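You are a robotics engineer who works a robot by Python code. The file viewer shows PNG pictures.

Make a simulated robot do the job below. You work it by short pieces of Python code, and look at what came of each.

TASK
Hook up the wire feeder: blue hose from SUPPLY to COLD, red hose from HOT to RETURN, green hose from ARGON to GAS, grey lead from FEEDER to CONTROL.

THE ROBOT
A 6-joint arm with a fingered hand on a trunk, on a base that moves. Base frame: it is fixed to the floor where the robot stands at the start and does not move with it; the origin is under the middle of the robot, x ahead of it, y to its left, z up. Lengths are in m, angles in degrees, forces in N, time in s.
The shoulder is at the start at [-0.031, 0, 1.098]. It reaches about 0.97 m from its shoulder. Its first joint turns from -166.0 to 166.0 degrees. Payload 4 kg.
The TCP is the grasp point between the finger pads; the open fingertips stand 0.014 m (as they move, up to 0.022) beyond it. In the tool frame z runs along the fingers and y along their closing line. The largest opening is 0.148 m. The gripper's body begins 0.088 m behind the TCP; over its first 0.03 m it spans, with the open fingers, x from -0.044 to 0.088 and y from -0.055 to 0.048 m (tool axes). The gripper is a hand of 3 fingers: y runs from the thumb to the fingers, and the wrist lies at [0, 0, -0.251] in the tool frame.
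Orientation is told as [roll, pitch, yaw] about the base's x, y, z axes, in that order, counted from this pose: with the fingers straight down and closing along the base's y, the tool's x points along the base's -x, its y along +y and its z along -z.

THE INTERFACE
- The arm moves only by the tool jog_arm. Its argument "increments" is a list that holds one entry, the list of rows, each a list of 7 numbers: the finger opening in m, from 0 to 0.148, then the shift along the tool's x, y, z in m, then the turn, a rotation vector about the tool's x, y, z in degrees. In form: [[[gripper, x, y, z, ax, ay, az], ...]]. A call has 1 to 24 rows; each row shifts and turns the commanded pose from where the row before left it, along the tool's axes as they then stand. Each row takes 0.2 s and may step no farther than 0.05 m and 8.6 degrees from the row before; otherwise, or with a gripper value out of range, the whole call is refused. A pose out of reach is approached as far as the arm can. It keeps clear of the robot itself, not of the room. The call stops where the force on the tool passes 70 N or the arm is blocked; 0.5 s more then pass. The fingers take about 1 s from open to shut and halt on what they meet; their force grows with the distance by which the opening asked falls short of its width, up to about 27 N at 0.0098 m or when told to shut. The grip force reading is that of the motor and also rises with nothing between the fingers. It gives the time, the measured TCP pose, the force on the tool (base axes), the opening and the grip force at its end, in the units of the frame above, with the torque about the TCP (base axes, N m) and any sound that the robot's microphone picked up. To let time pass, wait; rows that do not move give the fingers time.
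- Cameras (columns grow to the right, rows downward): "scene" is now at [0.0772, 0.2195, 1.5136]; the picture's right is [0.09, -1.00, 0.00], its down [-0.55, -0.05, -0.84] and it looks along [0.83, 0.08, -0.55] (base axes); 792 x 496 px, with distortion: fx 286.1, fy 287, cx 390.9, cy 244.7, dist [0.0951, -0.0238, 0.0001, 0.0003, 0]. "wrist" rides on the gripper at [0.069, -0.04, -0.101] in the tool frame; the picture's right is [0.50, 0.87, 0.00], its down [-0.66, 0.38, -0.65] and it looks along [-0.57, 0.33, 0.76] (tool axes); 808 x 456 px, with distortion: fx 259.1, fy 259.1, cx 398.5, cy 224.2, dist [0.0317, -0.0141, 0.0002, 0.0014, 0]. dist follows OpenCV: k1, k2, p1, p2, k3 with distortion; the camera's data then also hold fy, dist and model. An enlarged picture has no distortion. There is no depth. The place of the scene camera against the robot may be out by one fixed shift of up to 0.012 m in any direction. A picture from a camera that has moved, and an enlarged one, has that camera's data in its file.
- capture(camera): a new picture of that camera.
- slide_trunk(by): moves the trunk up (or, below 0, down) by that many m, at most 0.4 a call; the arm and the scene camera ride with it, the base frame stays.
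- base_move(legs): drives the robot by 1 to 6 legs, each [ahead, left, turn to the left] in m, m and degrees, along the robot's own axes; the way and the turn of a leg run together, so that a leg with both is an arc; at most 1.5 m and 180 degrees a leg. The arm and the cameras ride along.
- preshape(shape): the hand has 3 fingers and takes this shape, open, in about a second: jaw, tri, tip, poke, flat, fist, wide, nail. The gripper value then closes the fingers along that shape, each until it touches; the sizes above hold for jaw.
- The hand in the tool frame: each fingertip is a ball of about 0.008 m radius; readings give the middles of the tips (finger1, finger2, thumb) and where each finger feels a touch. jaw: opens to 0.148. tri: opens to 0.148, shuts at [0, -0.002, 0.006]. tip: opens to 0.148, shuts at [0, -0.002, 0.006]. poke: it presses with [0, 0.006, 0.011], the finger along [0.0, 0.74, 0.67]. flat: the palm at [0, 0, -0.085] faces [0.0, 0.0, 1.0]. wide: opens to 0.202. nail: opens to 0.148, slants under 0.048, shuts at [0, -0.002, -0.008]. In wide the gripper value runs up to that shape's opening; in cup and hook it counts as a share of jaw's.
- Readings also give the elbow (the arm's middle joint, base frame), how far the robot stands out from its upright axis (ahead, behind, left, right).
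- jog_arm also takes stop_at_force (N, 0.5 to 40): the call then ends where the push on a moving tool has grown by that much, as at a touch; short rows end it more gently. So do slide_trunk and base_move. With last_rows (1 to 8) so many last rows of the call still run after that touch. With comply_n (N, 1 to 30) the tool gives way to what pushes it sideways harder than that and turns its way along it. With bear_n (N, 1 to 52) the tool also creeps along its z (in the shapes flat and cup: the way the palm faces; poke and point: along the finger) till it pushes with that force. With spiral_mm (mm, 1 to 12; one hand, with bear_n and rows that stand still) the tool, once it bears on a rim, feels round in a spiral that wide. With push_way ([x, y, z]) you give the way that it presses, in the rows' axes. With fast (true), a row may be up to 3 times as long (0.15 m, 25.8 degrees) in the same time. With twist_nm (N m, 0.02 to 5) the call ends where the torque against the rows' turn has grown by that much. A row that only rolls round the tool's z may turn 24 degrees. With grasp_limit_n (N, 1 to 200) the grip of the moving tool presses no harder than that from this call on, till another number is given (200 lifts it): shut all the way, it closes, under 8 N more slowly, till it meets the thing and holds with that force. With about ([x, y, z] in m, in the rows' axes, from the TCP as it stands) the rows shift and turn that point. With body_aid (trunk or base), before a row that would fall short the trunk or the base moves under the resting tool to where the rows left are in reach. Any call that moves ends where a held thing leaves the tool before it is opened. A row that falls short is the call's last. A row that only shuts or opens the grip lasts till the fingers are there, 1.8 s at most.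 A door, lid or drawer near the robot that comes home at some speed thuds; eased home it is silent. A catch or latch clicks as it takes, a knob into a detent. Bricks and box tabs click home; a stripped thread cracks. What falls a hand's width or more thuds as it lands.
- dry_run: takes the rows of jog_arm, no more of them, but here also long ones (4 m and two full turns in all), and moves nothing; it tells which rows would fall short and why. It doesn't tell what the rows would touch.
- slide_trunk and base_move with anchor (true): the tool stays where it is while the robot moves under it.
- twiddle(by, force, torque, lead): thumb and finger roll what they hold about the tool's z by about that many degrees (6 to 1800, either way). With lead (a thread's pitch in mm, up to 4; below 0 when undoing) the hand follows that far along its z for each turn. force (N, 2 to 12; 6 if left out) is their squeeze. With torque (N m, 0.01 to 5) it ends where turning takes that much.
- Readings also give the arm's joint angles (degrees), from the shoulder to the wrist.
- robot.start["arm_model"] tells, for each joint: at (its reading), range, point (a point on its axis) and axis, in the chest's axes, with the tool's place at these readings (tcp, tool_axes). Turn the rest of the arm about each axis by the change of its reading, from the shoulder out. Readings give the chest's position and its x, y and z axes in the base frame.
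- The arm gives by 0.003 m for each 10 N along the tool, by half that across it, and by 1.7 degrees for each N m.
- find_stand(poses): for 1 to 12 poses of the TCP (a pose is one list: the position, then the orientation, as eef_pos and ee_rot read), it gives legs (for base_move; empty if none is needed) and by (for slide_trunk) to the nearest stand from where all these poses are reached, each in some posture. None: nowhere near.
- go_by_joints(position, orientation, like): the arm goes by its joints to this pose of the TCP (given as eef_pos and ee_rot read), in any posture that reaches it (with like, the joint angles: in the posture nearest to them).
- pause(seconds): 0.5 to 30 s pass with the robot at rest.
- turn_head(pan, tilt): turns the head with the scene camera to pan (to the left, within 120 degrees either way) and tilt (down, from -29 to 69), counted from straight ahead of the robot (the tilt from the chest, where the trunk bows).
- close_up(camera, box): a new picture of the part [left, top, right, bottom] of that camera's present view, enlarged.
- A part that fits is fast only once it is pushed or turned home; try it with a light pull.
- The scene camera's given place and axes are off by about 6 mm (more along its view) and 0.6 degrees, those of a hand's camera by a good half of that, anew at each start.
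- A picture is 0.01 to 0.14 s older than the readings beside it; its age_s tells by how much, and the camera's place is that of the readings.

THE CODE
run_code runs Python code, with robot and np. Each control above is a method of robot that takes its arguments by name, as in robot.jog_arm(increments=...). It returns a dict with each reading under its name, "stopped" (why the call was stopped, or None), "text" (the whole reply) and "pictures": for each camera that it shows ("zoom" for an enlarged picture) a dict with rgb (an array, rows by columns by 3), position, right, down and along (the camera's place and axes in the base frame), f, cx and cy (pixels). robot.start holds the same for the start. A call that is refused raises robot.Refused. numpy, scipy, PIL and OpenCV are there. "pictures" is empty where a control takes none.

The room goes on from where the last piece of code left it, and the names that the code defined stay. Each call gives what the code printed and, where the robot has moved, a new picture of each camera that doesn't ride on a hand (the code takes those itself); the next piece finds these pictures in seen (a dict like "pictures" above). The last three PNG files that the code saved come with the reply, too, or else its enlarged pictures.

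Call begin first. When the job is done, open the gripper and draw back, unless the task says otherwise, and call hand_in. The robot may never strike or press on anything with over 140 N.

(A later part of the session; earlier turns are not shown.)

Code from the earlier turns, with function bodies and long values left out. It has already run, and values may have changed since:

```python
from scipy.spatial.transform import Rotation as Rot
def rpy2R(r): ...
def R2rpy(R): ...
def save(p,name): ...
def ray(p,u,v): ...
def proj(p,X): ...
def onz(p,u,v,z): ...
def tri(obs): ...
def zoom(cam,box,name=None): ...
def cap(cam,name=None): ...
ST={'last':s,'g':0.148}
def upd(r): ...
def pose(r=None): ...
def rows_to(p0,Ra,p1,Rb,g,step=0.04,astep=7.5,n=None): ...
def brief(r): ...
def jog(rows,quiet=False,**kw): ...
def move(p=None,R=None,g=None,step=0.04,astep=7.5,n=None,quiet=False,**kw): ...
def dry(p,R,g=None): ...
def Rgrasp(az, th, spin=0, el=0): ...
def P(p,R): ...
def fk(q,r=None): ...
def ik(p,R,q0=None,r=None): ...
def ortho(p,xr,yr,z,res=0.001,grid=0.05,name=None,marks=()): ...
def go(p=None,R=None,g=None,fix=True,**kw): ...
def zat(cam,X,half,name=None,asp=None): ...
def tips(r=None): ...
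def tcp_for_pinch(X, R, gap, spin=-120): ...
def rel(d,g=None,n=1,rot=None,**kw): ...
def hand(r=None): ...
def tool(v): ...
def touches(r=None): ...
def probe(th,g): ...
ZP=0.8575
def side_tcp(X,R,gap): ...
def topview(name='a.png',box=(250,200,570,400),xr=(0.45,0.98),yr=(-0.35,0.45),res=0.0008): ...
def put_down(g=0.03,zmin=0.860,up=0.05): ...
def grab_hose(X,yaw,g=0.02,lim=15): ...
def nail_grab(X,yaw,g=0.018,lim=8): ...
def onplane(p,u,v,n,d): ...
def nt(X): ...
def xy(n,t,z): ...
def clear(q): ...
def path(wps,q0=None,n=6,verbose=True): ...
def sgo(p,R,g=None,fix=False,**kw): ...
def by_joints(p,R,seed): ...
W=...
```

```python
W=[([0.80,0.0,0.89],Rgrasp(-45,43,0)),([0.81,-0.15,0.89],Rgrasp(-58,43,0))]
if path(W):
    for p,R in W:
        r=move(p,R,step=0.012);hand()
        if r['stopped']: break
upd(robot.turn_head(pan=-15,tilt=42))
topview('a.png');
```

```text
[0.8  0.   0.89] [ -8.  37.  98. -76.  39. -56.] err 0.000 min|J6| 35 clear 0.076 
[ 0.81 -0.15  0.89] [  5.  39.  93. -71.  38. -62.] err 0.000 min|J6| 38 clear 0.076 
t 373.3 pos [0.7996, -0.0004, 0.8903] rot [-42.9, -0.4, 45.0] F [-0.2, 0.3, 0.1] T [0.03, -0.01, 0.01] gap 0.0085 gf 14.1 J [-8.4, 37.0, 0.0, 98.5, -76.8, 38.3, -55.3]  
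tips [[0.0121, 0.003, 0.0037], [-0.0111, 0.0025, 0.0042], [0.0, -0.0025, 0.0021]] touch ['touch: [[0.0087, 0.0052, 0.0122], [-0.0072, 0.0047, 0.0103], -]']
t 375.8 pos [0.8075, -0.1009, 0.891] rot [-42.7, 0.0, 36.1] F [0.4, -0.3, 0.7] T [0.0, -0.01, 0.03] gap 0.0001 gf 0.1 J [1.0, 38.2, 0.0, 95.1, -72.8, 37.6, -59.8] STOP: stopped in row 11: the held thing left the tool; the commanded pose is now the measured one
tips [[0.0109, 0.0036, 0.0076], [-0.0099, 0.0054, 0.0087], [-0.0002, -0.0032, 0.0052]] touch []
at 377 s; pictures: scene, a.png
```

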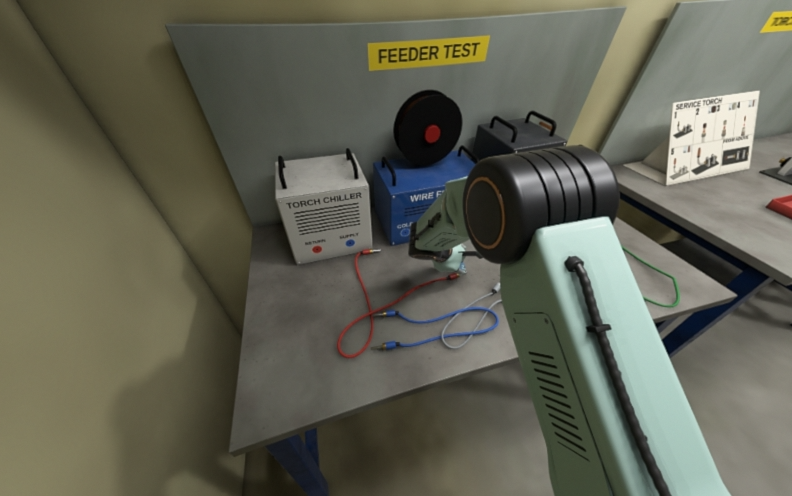

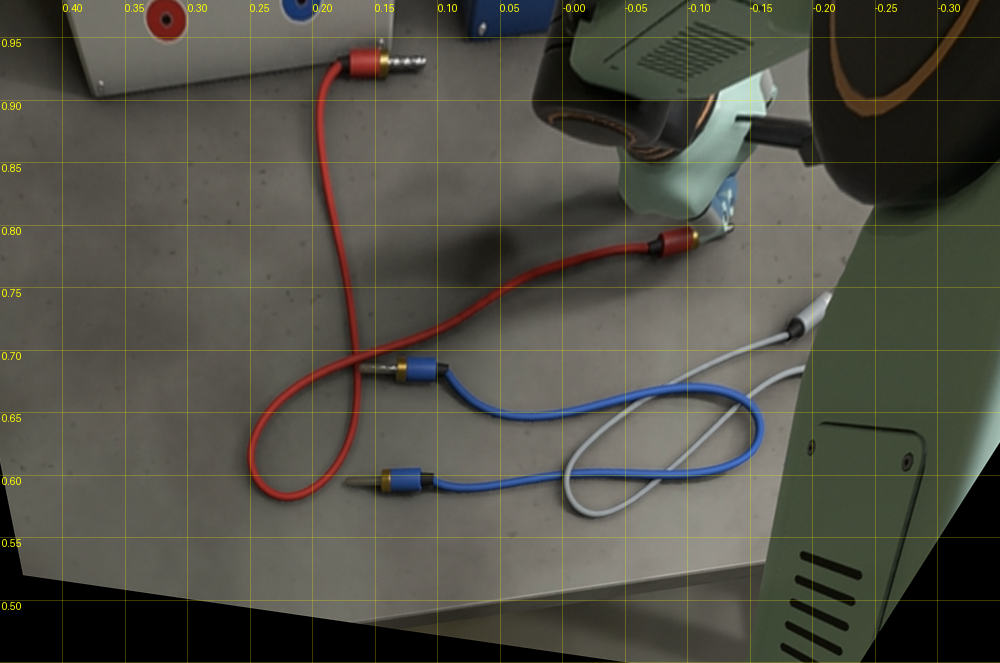

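```python
rel([0,0,0.12],0.02,n=5)
r=upd(robot.base_move(legs=[[0.06,0,0]]));print(r['robot x, y, heading'],r['stopped'],r['chest position'])
upd(robot.preshape(shape='nail'));ST['g']=0.148
jog([[0.04,0,0,0,0,0,0]]*2,quiet=True)
Rv=rpy2R([0,0,0])
path([([0.62,0.245,1.0],Rv)])
sgo([0.68,0.1,1.03],rpy2R([0,0,10]),0.04)
sgo([0.62,0.245,0.93],Rv,0.04)
zw=zat('wrist',[0.62,0.23,ZP],200,'w.png')
ortho(zw,(0.55,0.72),(0.13,0.32),0.8525,0.0003,0.01,'a.png',marks=tips());
```

```text
t 378.4 pos [0.8065, -0.1021, 1.0101] rot [-42.6, -0.1, 36.2] F [-0.5, -0.3, 1.1] T [0.0, -0.03, 0.06] gap 0.0184 gf 0.0 J [1.1, 26.3, 0.0, 93.6, -58.3, 43.1, -78.7]  
[0.2624, -0.0088, 6.7] None [0.1994, -0.0159, 1.1032]
[0.62  0.245 1.   ] [-28.  14. 107.  -5.  52. -52.] err 0.000 min|J6| 48 clear 0.103 
t 385.6 pos [0.6803, 0.0984, 1.0303] rot [0.2, -0.1, 9.8] F [-0.1, -0.7, 0.3] T [0.0, -0.01, 0.0] gap 0.04 gf 0.1 J [-7.5, 9.7, 0.0, 105.0, -1.3, 56.3, -84.8]  
t 387.0 pos [0.6187, 0.2468, 0.9302] rot [-0.6, -0.2, 0.1] F [0.3, -0.1, -1.0] T [0.0, -0.03, -0.03] gap 0.04 gf 0.2 J [-28.0, 20.0, 0.0, 110.0, -7.0, 42.5, -50.4]
at 387 s; pictures: scene, w.png, a.png
```

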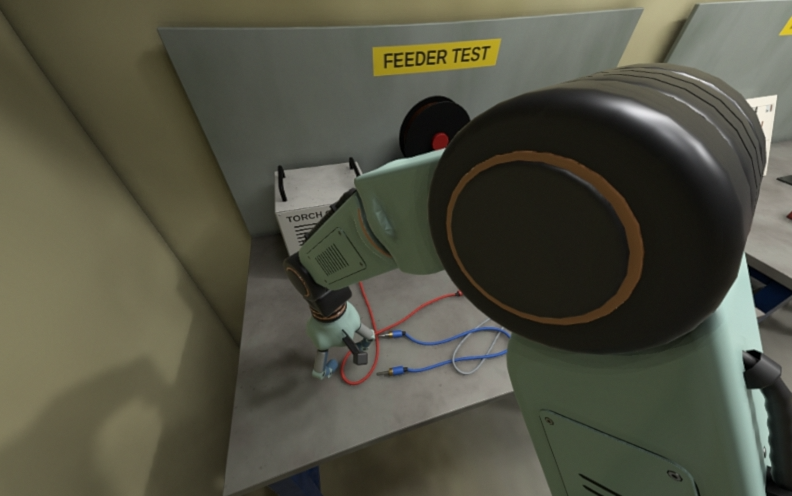

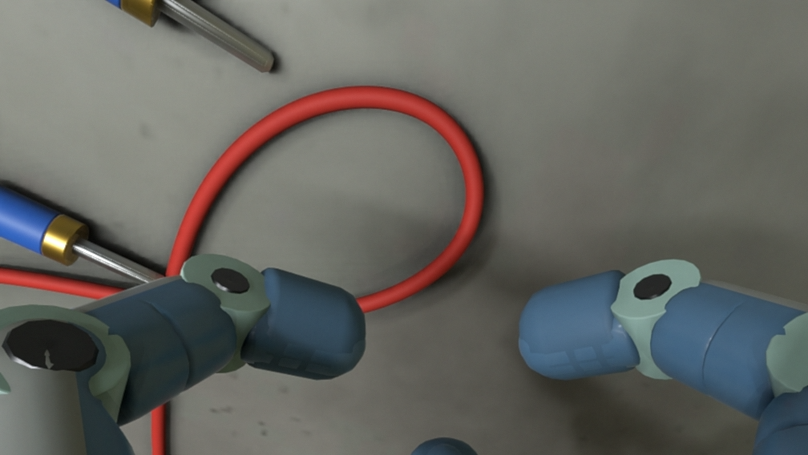

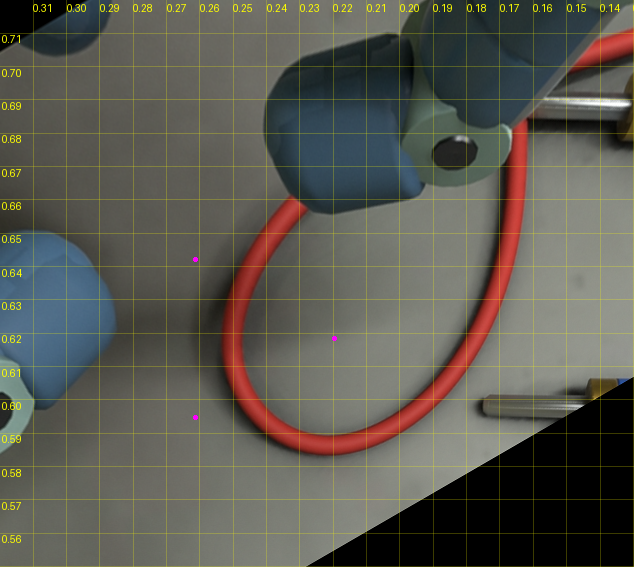

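```python
nail_grab([0.618,0.2495],0,g=0.02,lim=9)
zw=zoom('wrist',[280,120,520,280],'w.png')
W=[([0.66,0.2,1.0],[0,0,0]),([0.72,0.15,1.15],[20,0,0]),([0.72,0.13,1.31],[0,-45,-30])]
path(W);path([([0.66,0.2,1.0],rpy2R([0,0,-20])),([0.74,0.15,1.15],rpy2R([0,0,-60])),([0.74,0.15,1.32],rpy2R([45,0,-83])),([0.80,0.33,1.30],rpy2R([45,0,-83])),([0.50,0.33,0.87],rpy2R([0,0,-83]))])
```

```text
t 388.5 pos [0.6177, 0.252, 0.8663] rot [0.0, -0.2, -0.3] F [-0.4, 0.3, 0.4] T [0.02, -0.01, -0.01] gap 0.0197 gf 0.1 J [-27.9, 27.2, 0.0, 111.0, -7.8, 34.1, -48.7]  
t 390.4 pos [0.62, 0.2533, 0.8504] rot [-0.1, -0.3, 0.0] F [0.7, -0.1, 1.5] T [-0.01, 0.0, -0.01] gap 0.0197 gf 0.1 J [-27.8, 29.3, 0.0, 110.8, -8.2, 32.1, -48.7] STOP: stopped in row 7: the force on the tool changed by as much as was asked; the commanded pose now lies on the row's line, as far along as the tool got
t 392.1 pos [0.6196, 0.2534, 0.8505] rot [-0.1, -0.3, 0.0] F [0.1, -0.1, 3.2] T [-0.01, 0.01, -0.05] gap 0.005 gf 8.8 J [-27.8, 29.3, 0.0, 110.9, -8.2, 32.1, -48.7]  
tips [[0.0109, 0.0054, -0.0079], [-0.0085, 0.0049, -0.0079], [0.0003, -0.0103, -0.0087]] touch ['touch: [[0.0116, 0.0059, 0.0002], -, [0.0001, -0.0098, 0.0001]]']
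t 393.3 pos [0.6182, 0.253, 0.8724] rot [-0.1, -0.3, 0.0] F [-1.3, 0.7, -0.3] T [-0.01, 0.01, -0.02] gap 0.0049 gf 8.9 J [-28.1, 26.5, 0.0, 110.9, -7.7, 34.9, -49.1]  
tips [[0.0109, 0.0054, -0.0079], [-0.0086, 0.0064, -0.0084], [0.0003, -0.0103, -0.0087]] touch []
[0.66 0.2  1.  ] [-21.  15. 104.  -4.  53. -60.] err 0.000 min|J6| 38 clear 0.109 
[0.72 0.15 1.15] [ -2.  10.  87.  20.  72. -87.] err 0.000 min|J6| 55 clear 0.194 
[0.72 0.13 1.31] [-33.  -4.  90. -48.  73. -13.] err 0.000 min|J6| 62 clear 0.229 
[0.66 0.2  1.  ] [-21.  15. 104.  -4.  53. -40.] err 0.000 min|J6| 38 clear 0.109 
[0.74 0.15 1.15] [-12.  16.  76.  -2.  80. -11.] err 0.000 min|J6| 57 clear 0.180 
[0.74 0.15 1.32] [-20. -12.  96. -22.  46.  27.] err 0.000 min|J6| 46 clear 0.213 
[0.8  0.33 1.3 ] [-37.  13.  70. -36.  56.  45.] err 0.000 min|J6| 47 clear 0.146 
[0.5  0.33 0.87] [-46.  25. 118. -12.  31.  55.] err 0.000 min|J6| 31 clear 0.086
at 393 s; pictures: scene, w.png
```

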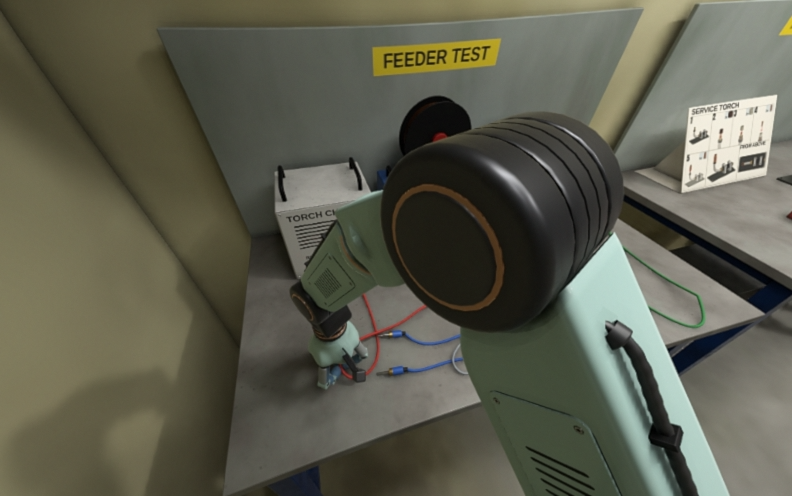

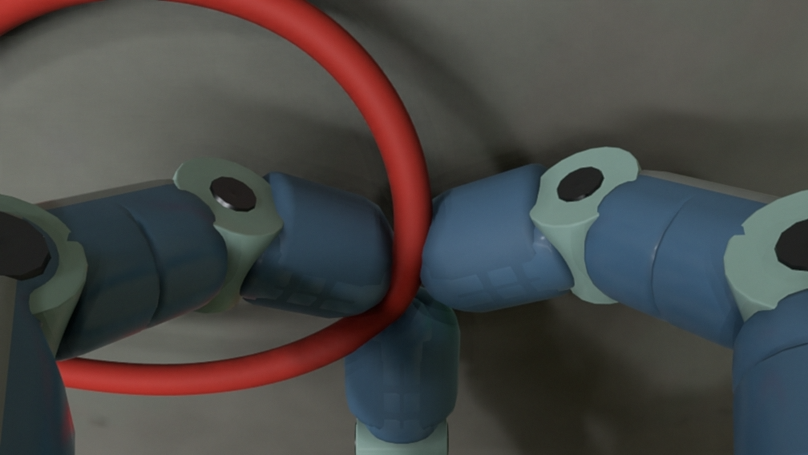

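```python
W=[([0.67,0.2,0.98],Rgrasp(-70,0,0)),([0.74,0.16,1.13],Rgrasp(-30,10,0)),([0.76,0.16,1.31],Rgrasp(7,35,0)),([0.79,0.34,1.31],Rgrasp(10,35,0)),([0.79,0.35,1.25],Rgrasp(10,30,0)),([0.52,0.33,0.88],Rgrasp(7,0,0))]
if path(W):
    for p,R in W[:4]:
        r=move(p,R,step=0.012)
        if r['stopped']: break
    hand()
pw=cap('wrist','w.png')
```

```text
[0.67 0.2  0.98] [-20.  17. 103.  -4.  51. -81.] err 0.000 min|J6| 37 clear 0.106 
[0.74 0.16 1.13] [ -17.   12.   85.  -11.   69. -123.] err 0.000 min|J6| 55 clear 0.178 
[0.76 0.16 1.31] [ -18.   -3.   83.  -14.   59. -159.] err 0.000 min|J6| 59 clear 0.204 
[0.79 0.34 1.31] [ -36.   19.   54.  -24.   70. -147.] err 0.000 min|J6| 60 clear 0.176 
[0.79 0.35 1.25] [ -35.   21.   58.  -21.   68. -146.] err 0.000 min|J6| 68 clear 0.166 
[0.52 0.33 0.88] [ -44.   25.  115.  -11.   34. -128.] err 0.000 min|J6| 34 clear 0.096 
t 395.9 pos [0.6718, 0.2002, 0.9786] rot [0.3, 0.1, 19.9] F [-0.5, 0.1, 0.4] T [-0.02, 0.03, 0.01] gap 0.0049 gf 8.5 J [-19.6, 17.6, 0.0, 103.0, -3.4, 51.2, -81.6]  
t 399.3 pos [0.7399, 0.1594, 1.1323] rot [-10.1, -0.2, 60.2] F [-0.5, 0.7, 0.1] T [0.01, 0.0, -0.01] gap 0.0049 gf 8.8 J [-17.2, 12.1, 0.0, 85.0, -11.5, 68.7, -122.8]  
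t 403.4 pos [0.7614, 0.1608, 1.3103] rot [-34.8, 0.3, 96.9] F [0.0, -0.2, -0.4] T [-0.03, -0.01, 0.01] gap 0.0048 gf 9.0 J [-18.2, -2.8, 0.0, 82.5, -14.8, 58.8, -159.1]  
t 407.4 pos [0.7883, 0.3414, 1.3097] rot [-35.0, 0.0, 99.7] F [-0.6, -0.1, -0.7] T [-0.04, 0.03, -0.01] gap 0.0048 gf 8.9 J [-35.7, 18.6, 0.0, 54.1, -23.8, 70.2, -146.9]  
tips [[0.0103, 0.0059, -0.0072], [-0.0086, 0.0064, -0.0084], [0.0003, -0.0103, -0.0087]] touch []
at 408 s; pictures: scene, w.png
```

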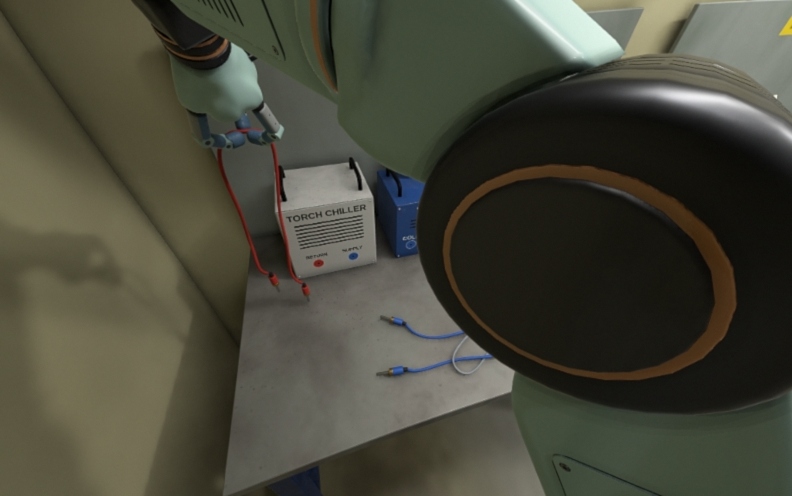

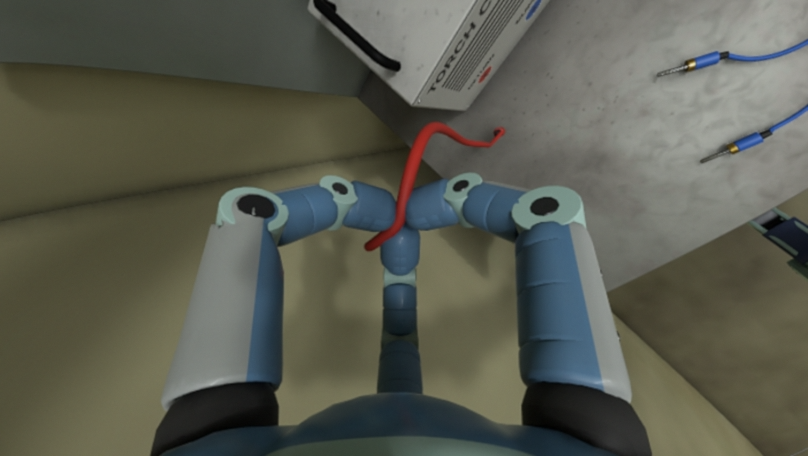

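```python
W=[([0.83,0.35,1.30],Rgrasp(10,40,0)),([0.75,0.345,1.235],Rgrasp(10,30,0)),([0.65,0.34,1.10],Rgrasp(8,15,0)),([0.52,0.33,0.88],Rgrasp(7,0,0))]
if path(W):
    for i,(p,R) in enumerate(W):
        r=move(p,R,step=0.012)
        if i==1: zoom('scene',[230,220,390,330],'a.png')
        if r['stopped']: break
pw=cap('wrist','w.png')
```

```text
[0.83 0.35 1.3 ] [ -34.   22.   52.  -26.   64. -147.] err 0.000 min|J6| 64 clear 0.172 
[0.75  0.345 1.235] [ -37.   14.   71.  -24.   63. -141.] err 0.000 min|J6| 63 clear 0.166 
[0.65 0.34 1.1 ] [ -40.   13.   93.  -18.   57. -133.] err 0.000 min|J6| 57 clear 0.153 
[0.52 0.33 0.88] [ -44.   25.  115.  -11.   34. -128.] err 0.000 min|J6| 34 clear 0.096 
t 413.7 pos [0.8301, 0.3487, 1.2998] rot [-39.7, -0.1, 100.2] F [0.5, -0.4, -0.3] T [-0.04, 0.03, 0.0] gap 0.0047 gf 9.0 J [-33.7, 22.0, 0.0, 52.3, -25.2, 63.8, -147.4]  
t 416.4 pos [0.7504, 0.3447, 1.2344] rot [-30.0, 0.1, 100.2] F [0.2, 0.1, 0.3] T [0.01, 0.02, -0.02] gap 0.0047 gf 9.2 J [-37.2, 14.4, 0.0, 71.6, -23.7, 62.4, -141.3]  
t 421.2 pos [0.6509, 0.3405, 1.1012] rot [-15.1, -0.1, 97.8] F [-0.1, -0.2, -0.3] T [-0.03, -0.02, 0.0] gap 0.0046 gf 9.1 J [-40.2, 12.7, 0.0, 92.6, -17.7, 57.1, -133.5]  
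t 426.6 pos [0.5217, 0.33, 0.878] rot [0.0, 0.0, 97.1] F [-0.4, 0.1, 1.2] T [0.02, 0.01, -0.01] gap 0.0042 gf 9.3 J [-43.6, 25.2, 0.0, 115.1, -11.3, 33.7, -127.6]
at 428 s; pictures: scene, a.png, w.png
```

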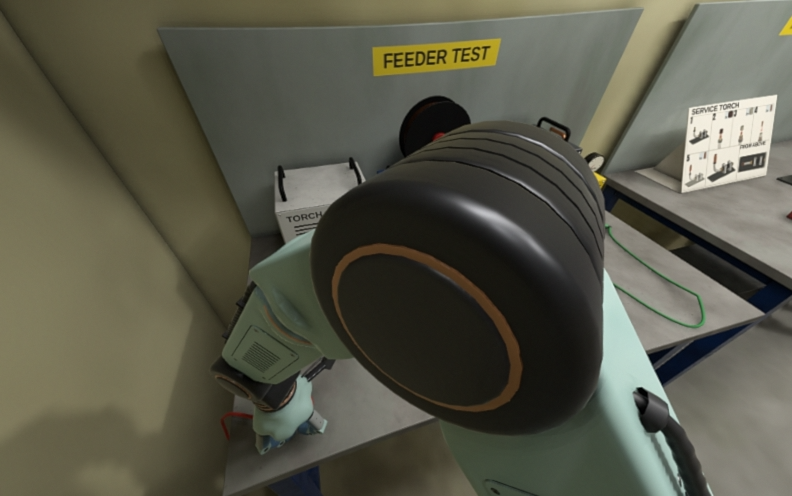

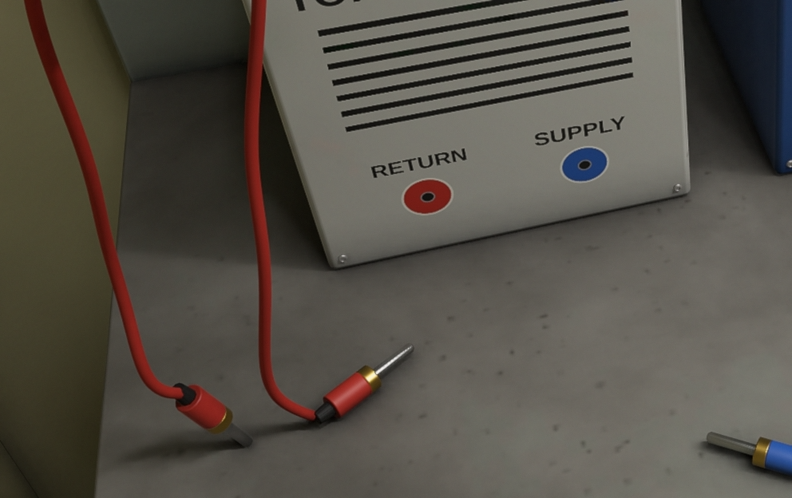

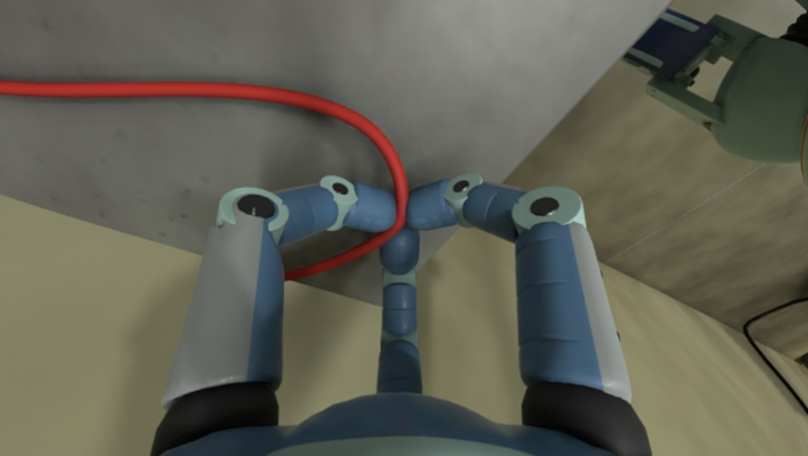

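```python
zoom('scene',[190,370,310,460],'a.png')
sgo([0.51,0.25,0.89],Rgrasp(15,0,0),step=0.012)
pw=cap('wrist','w.png')
```

```text
t 431.5 pos [0.5109, 0.2504, 0.8898] rot [-0.2, -0.1, 104.8] F [0.4, 0.7, -0.4] T [-0.01, 0.0, 0.03] gap 0.0042 gf 8.4 J [-37.2, 16.5, 0.0, 127.9, -11.2, 28.7, -141.3]
at 433 s; pictures: scene, a.png, w.png
```

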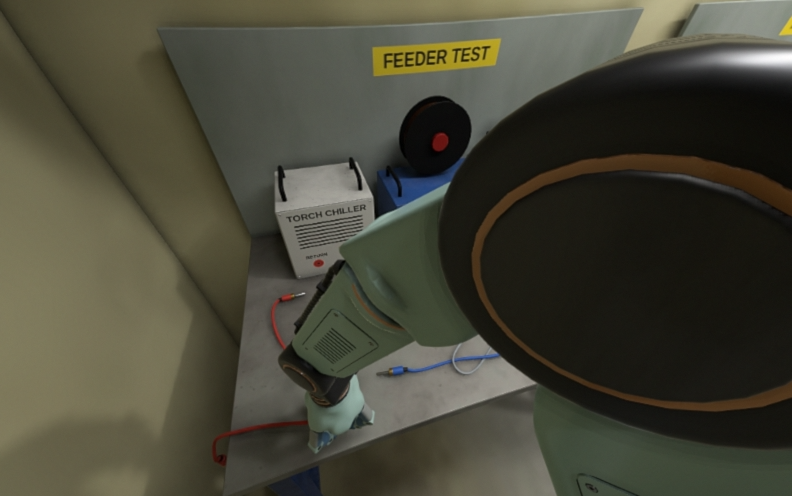

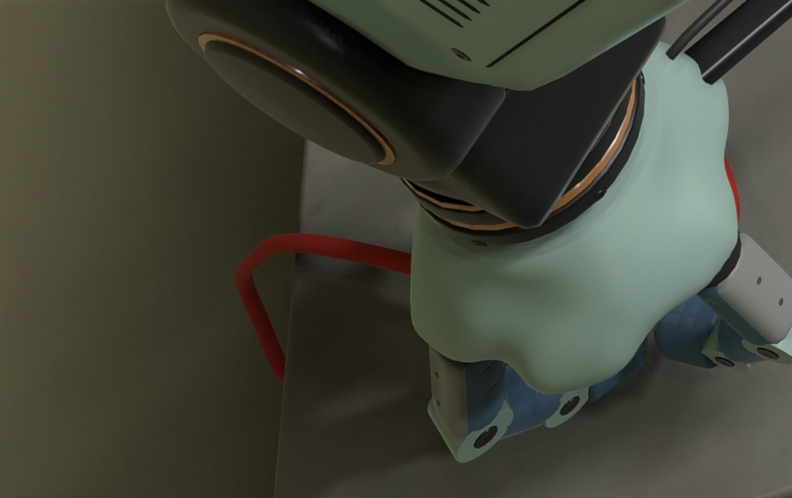

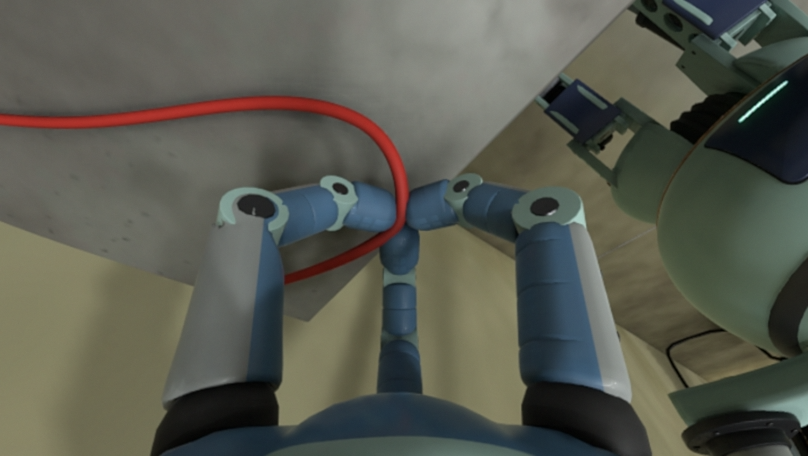

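```python
W=[([0.56,0.34,1.0],Rgrasp(15,5,0)),([0.62,0.37,1.18],Rgrasp(20,20,0)),([0.70,0.35,1.32],Rgrasp(20,35,0)),([0.83,0.25,1.31],Rgrasp(7,40,0))]
if path(W):
    for i,(p,R) in enumerate(W):
        r=move(p,R,step=0.012)
        if i==1: zoom('scene',[170,220,390,440],'a.png')
        if r['stopped']: break
pw=cap('wrist','w.png')
```

```text
[0.56 0.34 1.  ] [ -44.   15.  107.  -12.   48. -137.] err 0.000 min|J6| 32 clear 0.124 
[0.62 0.37 1.18] [ -47.    7.   89.  -19.   62. -141.] err 0.000 min|J6| 51 clear 0.138 
[0.7  0.35 1.32] [ -42.    6.   72.  -23.   65. -149.] err 0.000 min|J6| 62 clear 0.145 
[0.83 0.25 1.31] [ -25.   12.   66.  -22.   58. -151.] err 0.000 min|J6| 58 clear 0.194 
t 435.8 pos [0.5588, 0.3394, 0.9989] rot [-4.4, 0.1, 105.2] F [0.5, 0.3, -0.4] T [-0.06, 0.02, 0.01] gap 0.0042 gf 9.1 J [-43.8, 14.8, 0.0, 107.0, -11.7, 48.7, -137.6]  
t 439.9 pos [0.6163, 0.3721, 1.1836] rot [-20.5, -0.1, 110.1] F [0.4, 0.7, -0.7] T [0.0, -0.01, -0.04] gap 0.0041 gf 8.3 J [-47.1, 6.5, 0.0, 89.4, -19.7, 61.6, -140.5]  
t 444.2 pos [0.7015, 0.3498, 1.3193] rot [-34.7, 0.2, 110.2] F [0.2, 0.1, -1.3] T [-0.02, -0.01, -0.02] gap 0.0044 gf 8.8 J [-42.0, 5.9, 0.0, 72.0, -23.1, 64.8, -149.4]  
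t 447.9 pos [0.8293, 0.2508, 1.309] rot [-40.4, -0.2, 97.1] F [-0.2, 0.8, -0.5] T [-0.05, 0.0, -0.01] gap 0.0044 gf 9.0 J [-25.3, 10.9, 0.0, 67.4, -22.3, 57.2, -150.5]
at 449 s; pictures: scene, a.png, w.png
```

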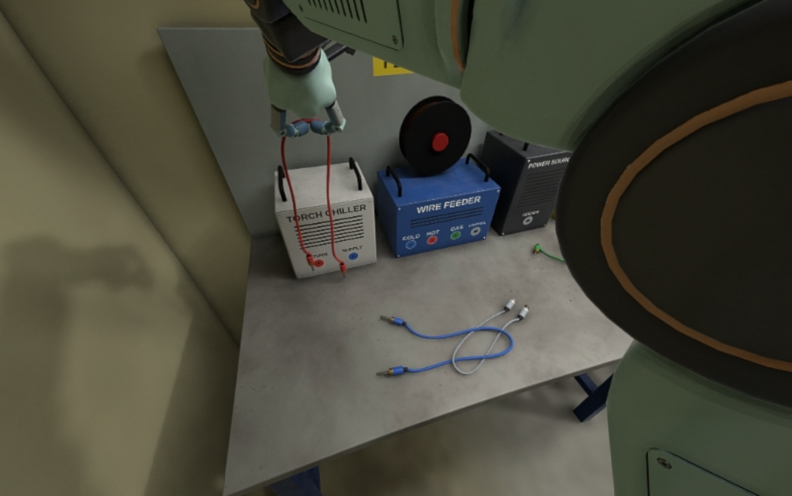

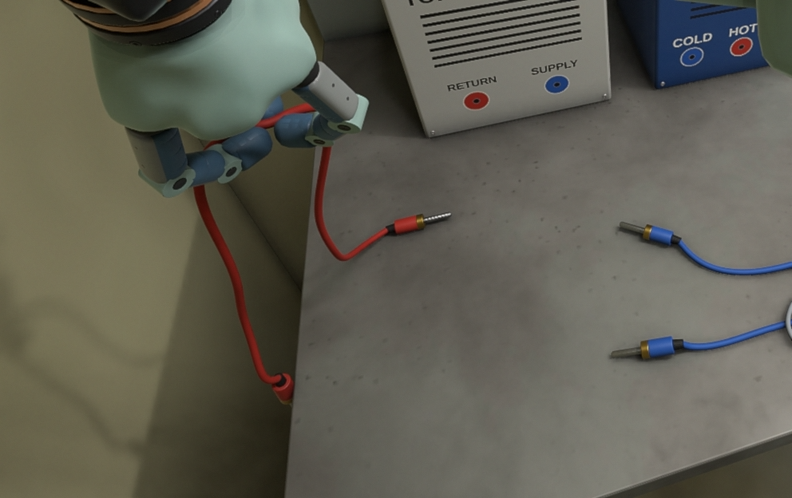

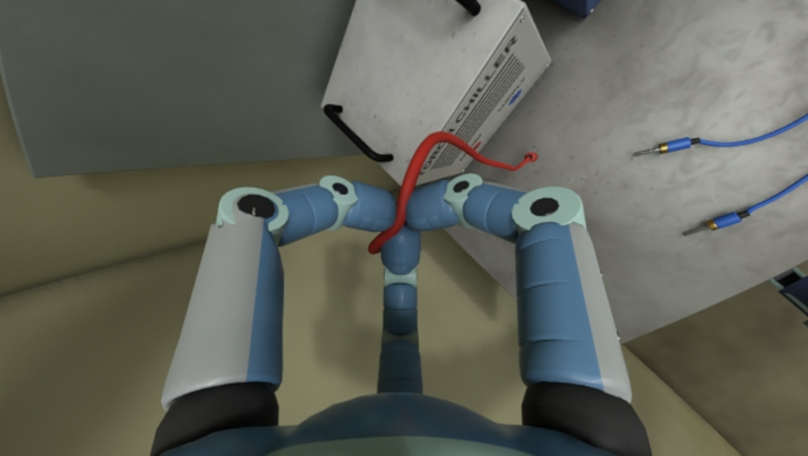

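```python
W=[([0.865,0.285,1.29],Rgrasp(7,42,0))]
for a_,rad in ((15,0.42),(32,0.41),(50,0.405),(70,0.40),(87,0.395)):
    W.append(([0.875-rad*np.sin(np.radians(a_)),0.285-0.03*np.sin(np.radians(a_)),0.86+rad*np.cos(np.radians(a_))],Rgrasp(7,42*(1-a_/87),0)))
if path(W):
    for i,(p,R) in enumerate(W[:4]):
        r=move(p,R,step=0.012,quiet=True)
        if i in(1,2): zoom('scene',[230,220,390,330],'ab'[i-1]+'.png')
        if r['stopped']: break
pw=cap('wrist','w.png')
```

```text
[0.865 0.285 1.29 ] [ -27.   19.   59.  -25.   57. -148.] err 0.000 min|J6| 57 clear 0.198 
[0.766 0.277 1.266] [ -32.    7.   78.  -25.   58. -142.] err 0.000 min|J6| 57 clear 0.206 
[0.658 0.269 1.208] [ -38.   -2.   97.  -25.   58. -134.] err 0.000 min|J6| 58 clear 0.223 
[0.565 0.262 1.12 ] [ -44.   -6.  115.  -23.   54. -126.] err 0.000 min|J6| 54 clear 0.219 
[0.499 0.257 0.997] [ -45.    1.  128.  -19.   40. -122.] err 0.000 min|J6| 40 clear 0.211 
[0.481 0.255 0.881] [ -41.   17.  131.  -13.   26. -128.] err 0.000 min|J6| 26 clear 0.096
at 466 s; pictures: scene, a.png, b.png, w.png
```

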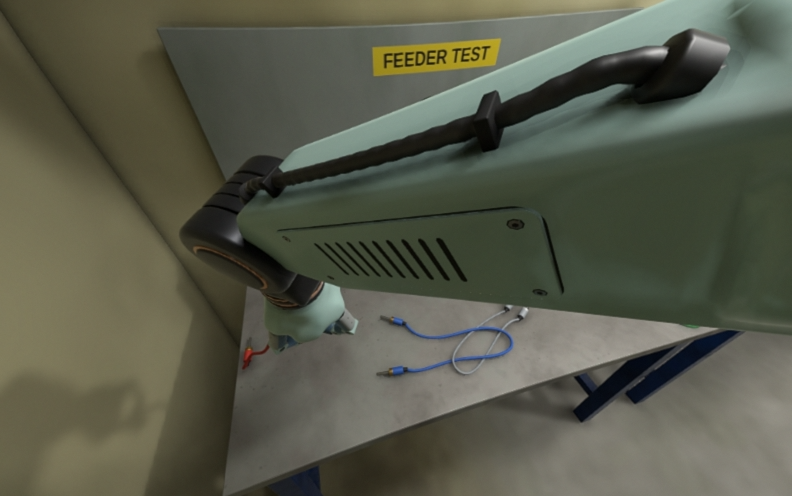

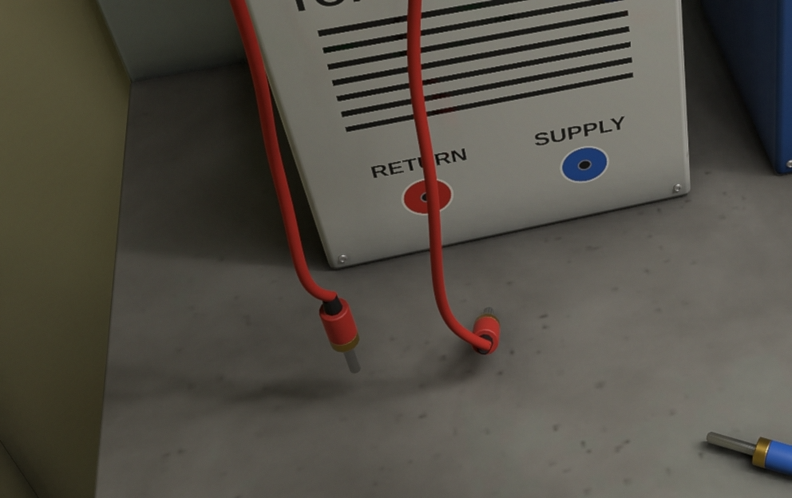

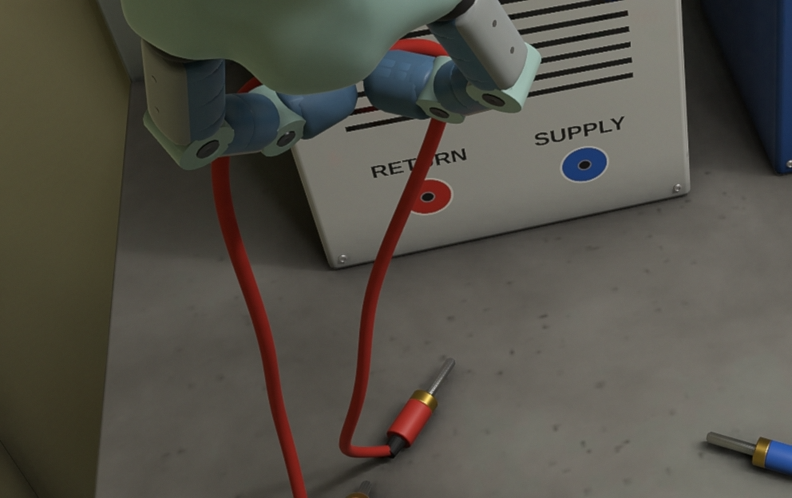

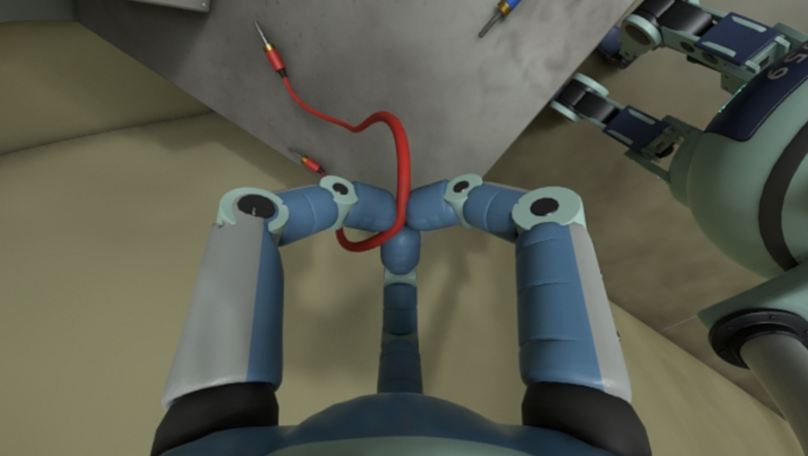

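```python
W=[([0.60,0.22,1.17],Rgrasp(-10,15,0)),([0.56,0.25,1.10],Rgrasp(-28,10,0))]
if path(W):
    for i,(p,R) in enumerate(W):
        r=move(p,R,step=0.012,quiet=True)
        cap('wrist','ab'[i]+'.png')
```

```text
[0.6  0.22 1.17] [ -36.   -6.  104.  -19.   66. -121.] err 0.000 min|J6| 56 clear 0.223 
[0.56 0.25 1.1 ] [-41.  -0. 110. -18.  62. -96.] err 0.000 min|J6| 62 clear 0.205
at 470 s; pictures: scene, a.png, b.png
```

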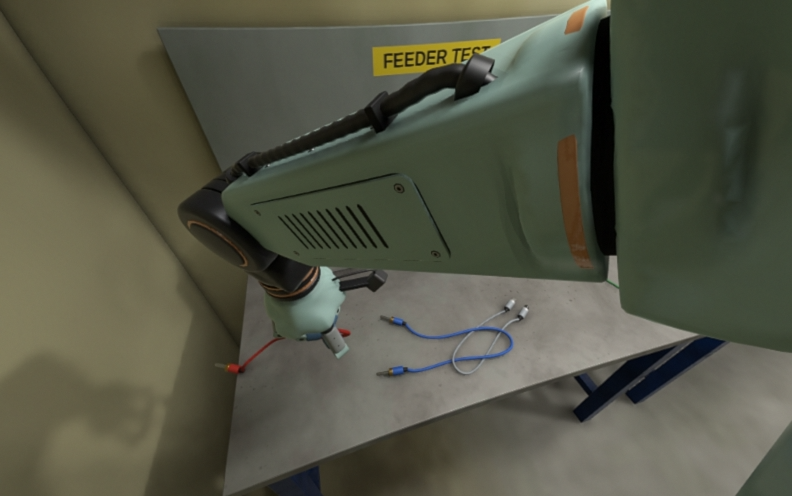

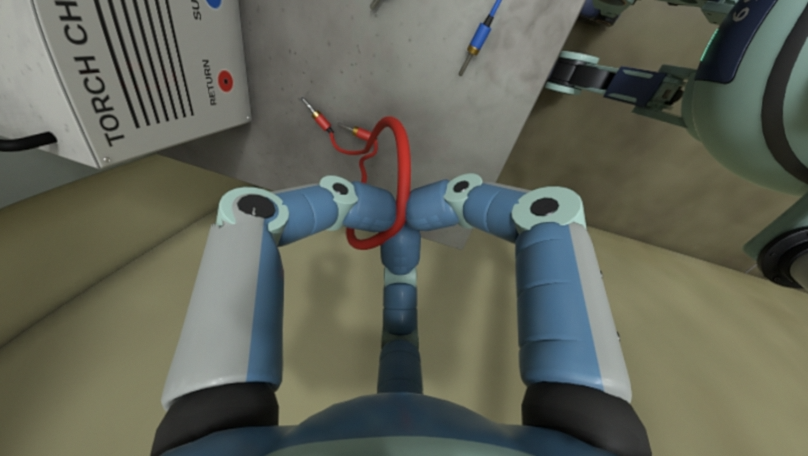

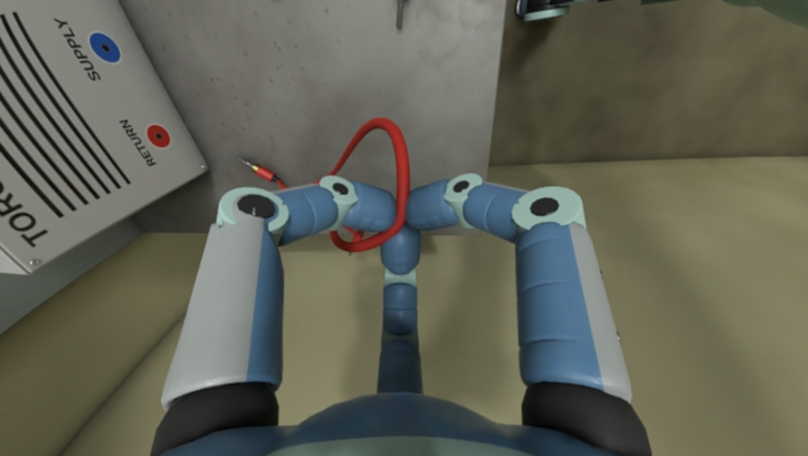

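```python
W=[([0.62,0.33,1.22],Rgrasp(0,20,0)),([0.70,0.30,1.33],Rgrasp(7,35,0)),([0.82,0.05,1.34],Rgrasp(0,42,0)),([0.88,-0.28,1.32],Rgrasp(-15,45,0)),([0.86,-0.29,1.27],Rgrasp(-15,40,0)),([0.72,-0.31,1.17],Rgrasp(-10,20,0)),([0.62,-0.33,1.03],Rgrasp(-5,5,0)),([0.575,-0.34,0.89],Rgrasp(0,0,0))]
if path(W):
    for i,(p,R) in enumerate(W[:7]):
        r=move(p,R,step=0.012,quiet=True)
        if r['stopped']: print(r['stopped']);break
        if i==2: cap('scene','a.png')
        if i==5: cap('scene','b.png')
pw=cap('wrist','w.png')
```

```text
[0.62 0.33 1.22] [ -47.    5.   85.  -23.   72. -122.] err 0.000 min|J6| 65 clear 0.148 
[0.7  0.3  1.33] [ -41.    3.   74.  -29.   70. -137.] err 0.000 min|J6| 70 clear 0.155 
[0.82 0.05 1.34] [  -2.   -1.   79.   -8.   52. -169.] err 0.000 min|J6| 52 clear 0.219 
[ 0.88 -0.28  1.32] [  36.   17.   60.   17.   52. -197.] err 0.000 min|J6| 50 clear 0.190 LIMIT
[ 0.86 -0.29  1.27] [  37.   16.   67.   18.   51. -199.] err 0.000 min|J6| 51 clear 0.173 LIMIT
[ 0.72 -0.31  1.17] [  46.   11.   85.   18.   61. -214.] err 0.000 min|J6| 53 clear 0.183 LIMIT
[ 0.62 -0.33  1.03] [  50.   16.  101.   12.   54. -225.] err 0.000 min|J6| 54 clear 0.245 LIMIT
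[ 0.575 -0.34   0.89 ] [  51.   27.  110.   11.   38. -233.] err 0.000 min|J6| 38 clear 0.106 LIMIT
at 470 s; pictures: w.png
```

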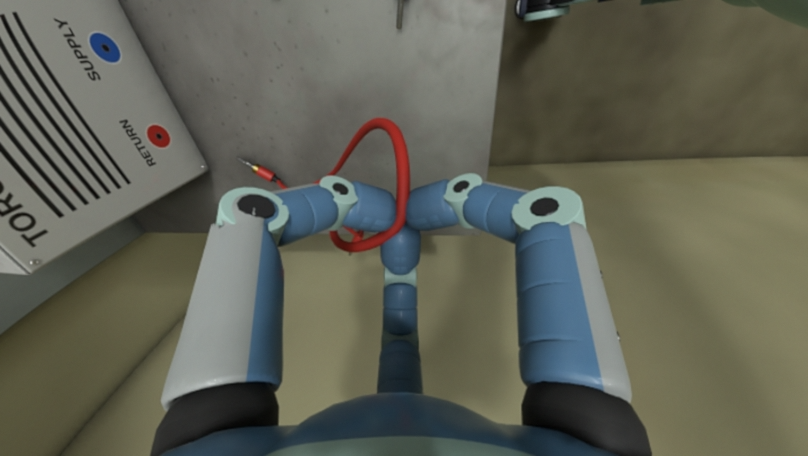

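```python
W=[([0.62,0.33,1.22],Rgrasp(0,20,0)),([0.68,0.28,1.33],Rgrasp(7,30,0)),([0.68,0.06,1.35],Rgrasp(-5,15,0))]
if path(W):
    for i,(p,R) in enumerate(W):
        r=move(p,R,step=0.012,quiet=True)
        if r['stopped']: print(r['stopped']);break
    brief(r);cap('scene','a.png')
    r=jog([[0.0,0,0,0,0,0,7.0]]*43);hand()
pw=cap('wrist','w.png')
```

```text
[0.62 0.33 1.22] [ -47.    5.   85.  -23.   72. -122.] err 0.000 min|J6| 65 clear 0.148 
[0.68 0.28 1.33] [ -40.    1.   74.  -25.   74. -140.] err 0.000 min|J6| 73 clear 0.159 
[0.68 0.06 1.35] [  -6.   -4.   71.   -5.   90. -163.] err 0.000 min|J6| 76 clear 0.248 
t 481.2 pos [0.6794, 0.0625, 1.3505] rot [-15.4, -0.2, 85.3] F [-0.2, -0.5, -1.7] T [-0.05, 0.02, 0.01] gap 0.0044 gf 9.2 J [-6.1, -4.3, 0.0, 70.9, -5.2, 89.9, -163.3]  
t 492.7 pos [0.6819, 0.0606, 1.3498] rot [-8.2, 12.9, 143.1] F [-0.3, 0.2, -1.1] T [-0.01, -0.01, 0.03] gap 0.0043 gf 8.5 J [-5.6, -4.1, 0.0, 70.7, -5.1, 89.9, 137.6]  
tips [[0.0096, 0.0063, -0.0087], [-0.0078, 0.0071, -0.0079], [0.0003, -0.0103, -0.0087]] touch []
at 494 s; pictures: scene, a.png, w.png
```

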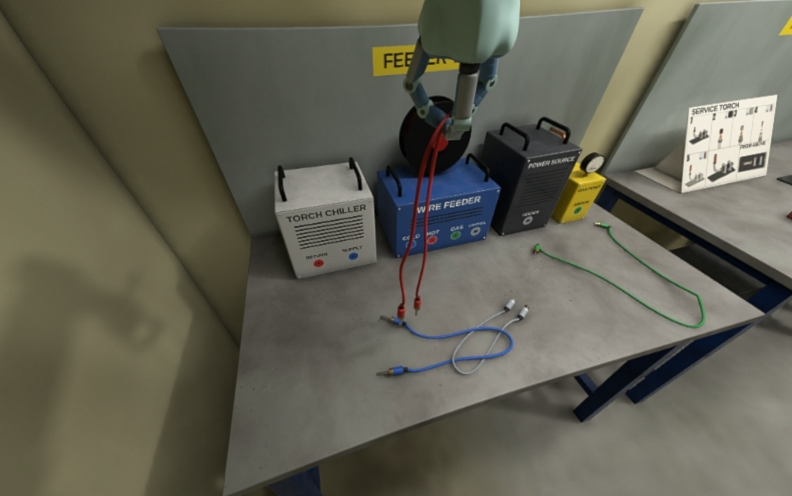

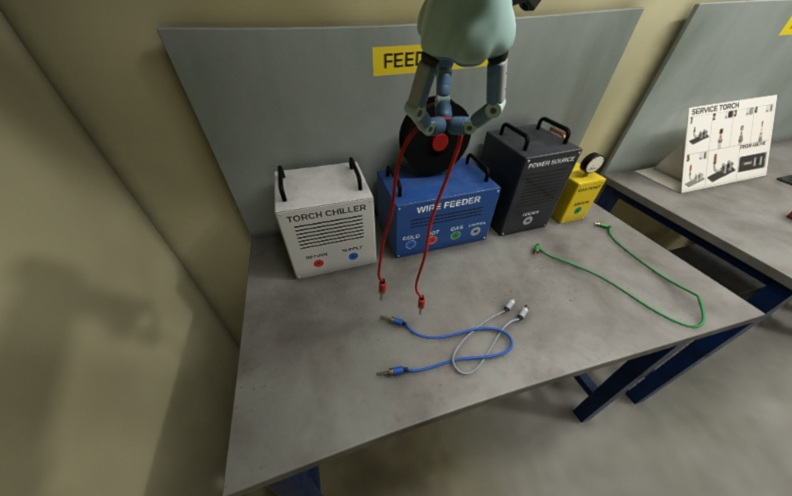

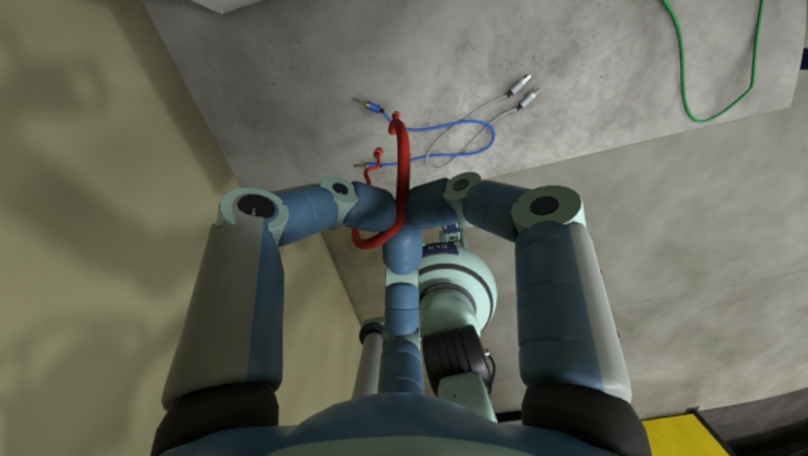

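```python
def Rlean(thumb_az,lean_az,th):
    a=np.radians(lean_az);ax=np.array([np.sin(a),-np.cos(a),0])
    return Rot.from_rotvec(ax*np.radians(th)).as_matrix()@Rgrasp(thumb_az,0,0)
W=[([0.86,-0.27,1.33],Rlean(15,-15,42)),([0.87,-0.28,1.27],Rlean(12,-15,38)),([0.76,-0.32,1.17],Rlean(12,-25,20)),([0.66,-0.36,1.04],Rlean(15,-25,5)),([0.60,-0.39,0.89],Rlean(20,0,0))]
if path(W):
    for i,(p,R) in enumerate(W[:4]):
        r=move(p,R,step=0.012,quiet=True)
        if r['stopped']: print(r['stopped']);break
        if i==2: cap('scene','b.png')
pw=cap('wrist','w.png')
```

```text
[ 0.86 -0.27  1.33] [ 36.  15.  59.  15.  57. 135.] err 0.000 min|J6| 57 clear 0.210 
[ 0.87 -0.28  1.27] [ 35.  18.  62.  15.  55. 137.] err 0.000 min|J6| 55 clear 0.164 
[ 0.76 -0.32  1.17] [ 41.  16.  77.  10.  61. 131.] err 0.000 min|J6| 56 clear 0.168 
[ 0.66 -0.36  1.04] [ 49.  22.  89.   9.  59. 119.] err 0.000 min|J6| 59 clear 0.198 
[ 0.6  -0.39  0.89] [ 53.  33.  98.  10.  44. 107.] err 0.000 min|J6| 44 clear 0.105
at 516 s; pictures: scene, b.png, w.png
```

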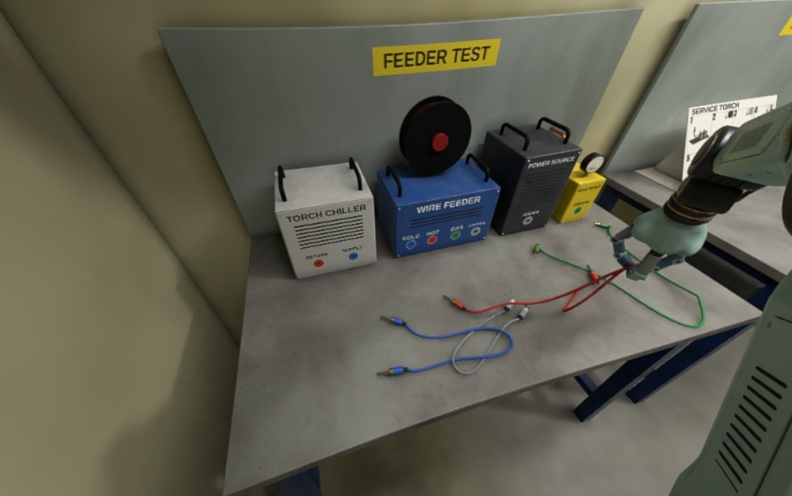

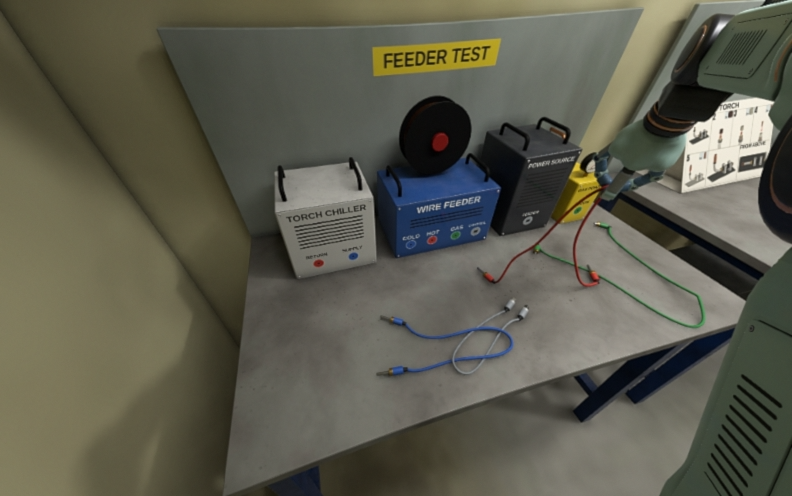

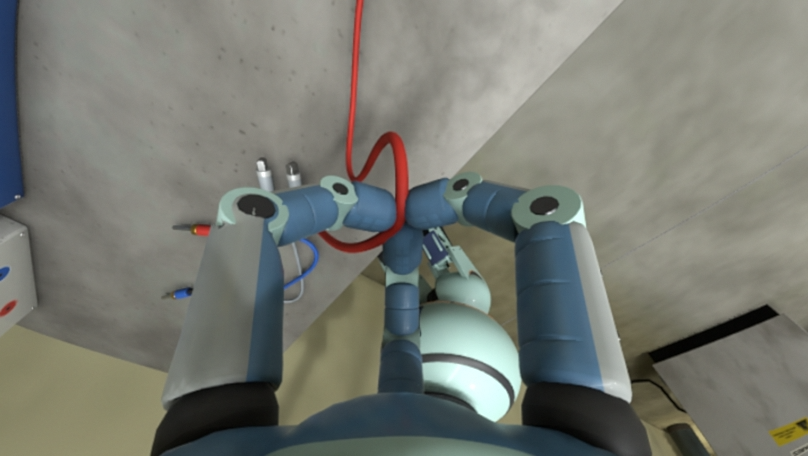

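```python
sgo([0.65,-0.41,0.95],Rlean(15,0,0),step=0.012)
sgo([0.64,-0.43,0.875],Rlean(15,0,0),step=0.012)
zoom('scene',[420,200,740,400],'a.png');
```

```text
t 518.2 pos [0.6483, -0.4084, 0.9489] rot [0.0, -0.1, 105.1] F [-0.6, 0.0, 0.1] T [0.01, -0.03, -0.01] gap 0.0042 gf 9.0 J [51.6, 34.3, 0.0, 84.0, 8.3, 56.5, 115.9]  
t 520.1 pos [0.6417, -0.4299, 0.8728] rot [0.0, -0.1, 105.1] F [-0.9, 0.5, 0.6] T [0.04, 0.01, 0.03] gap 0.0042 gf 9.0 J [52.8, 42.2, 0.0, 83.4, 9.2, 49.5, 113.3]
at 520 s; pictures: scene, a.png
```

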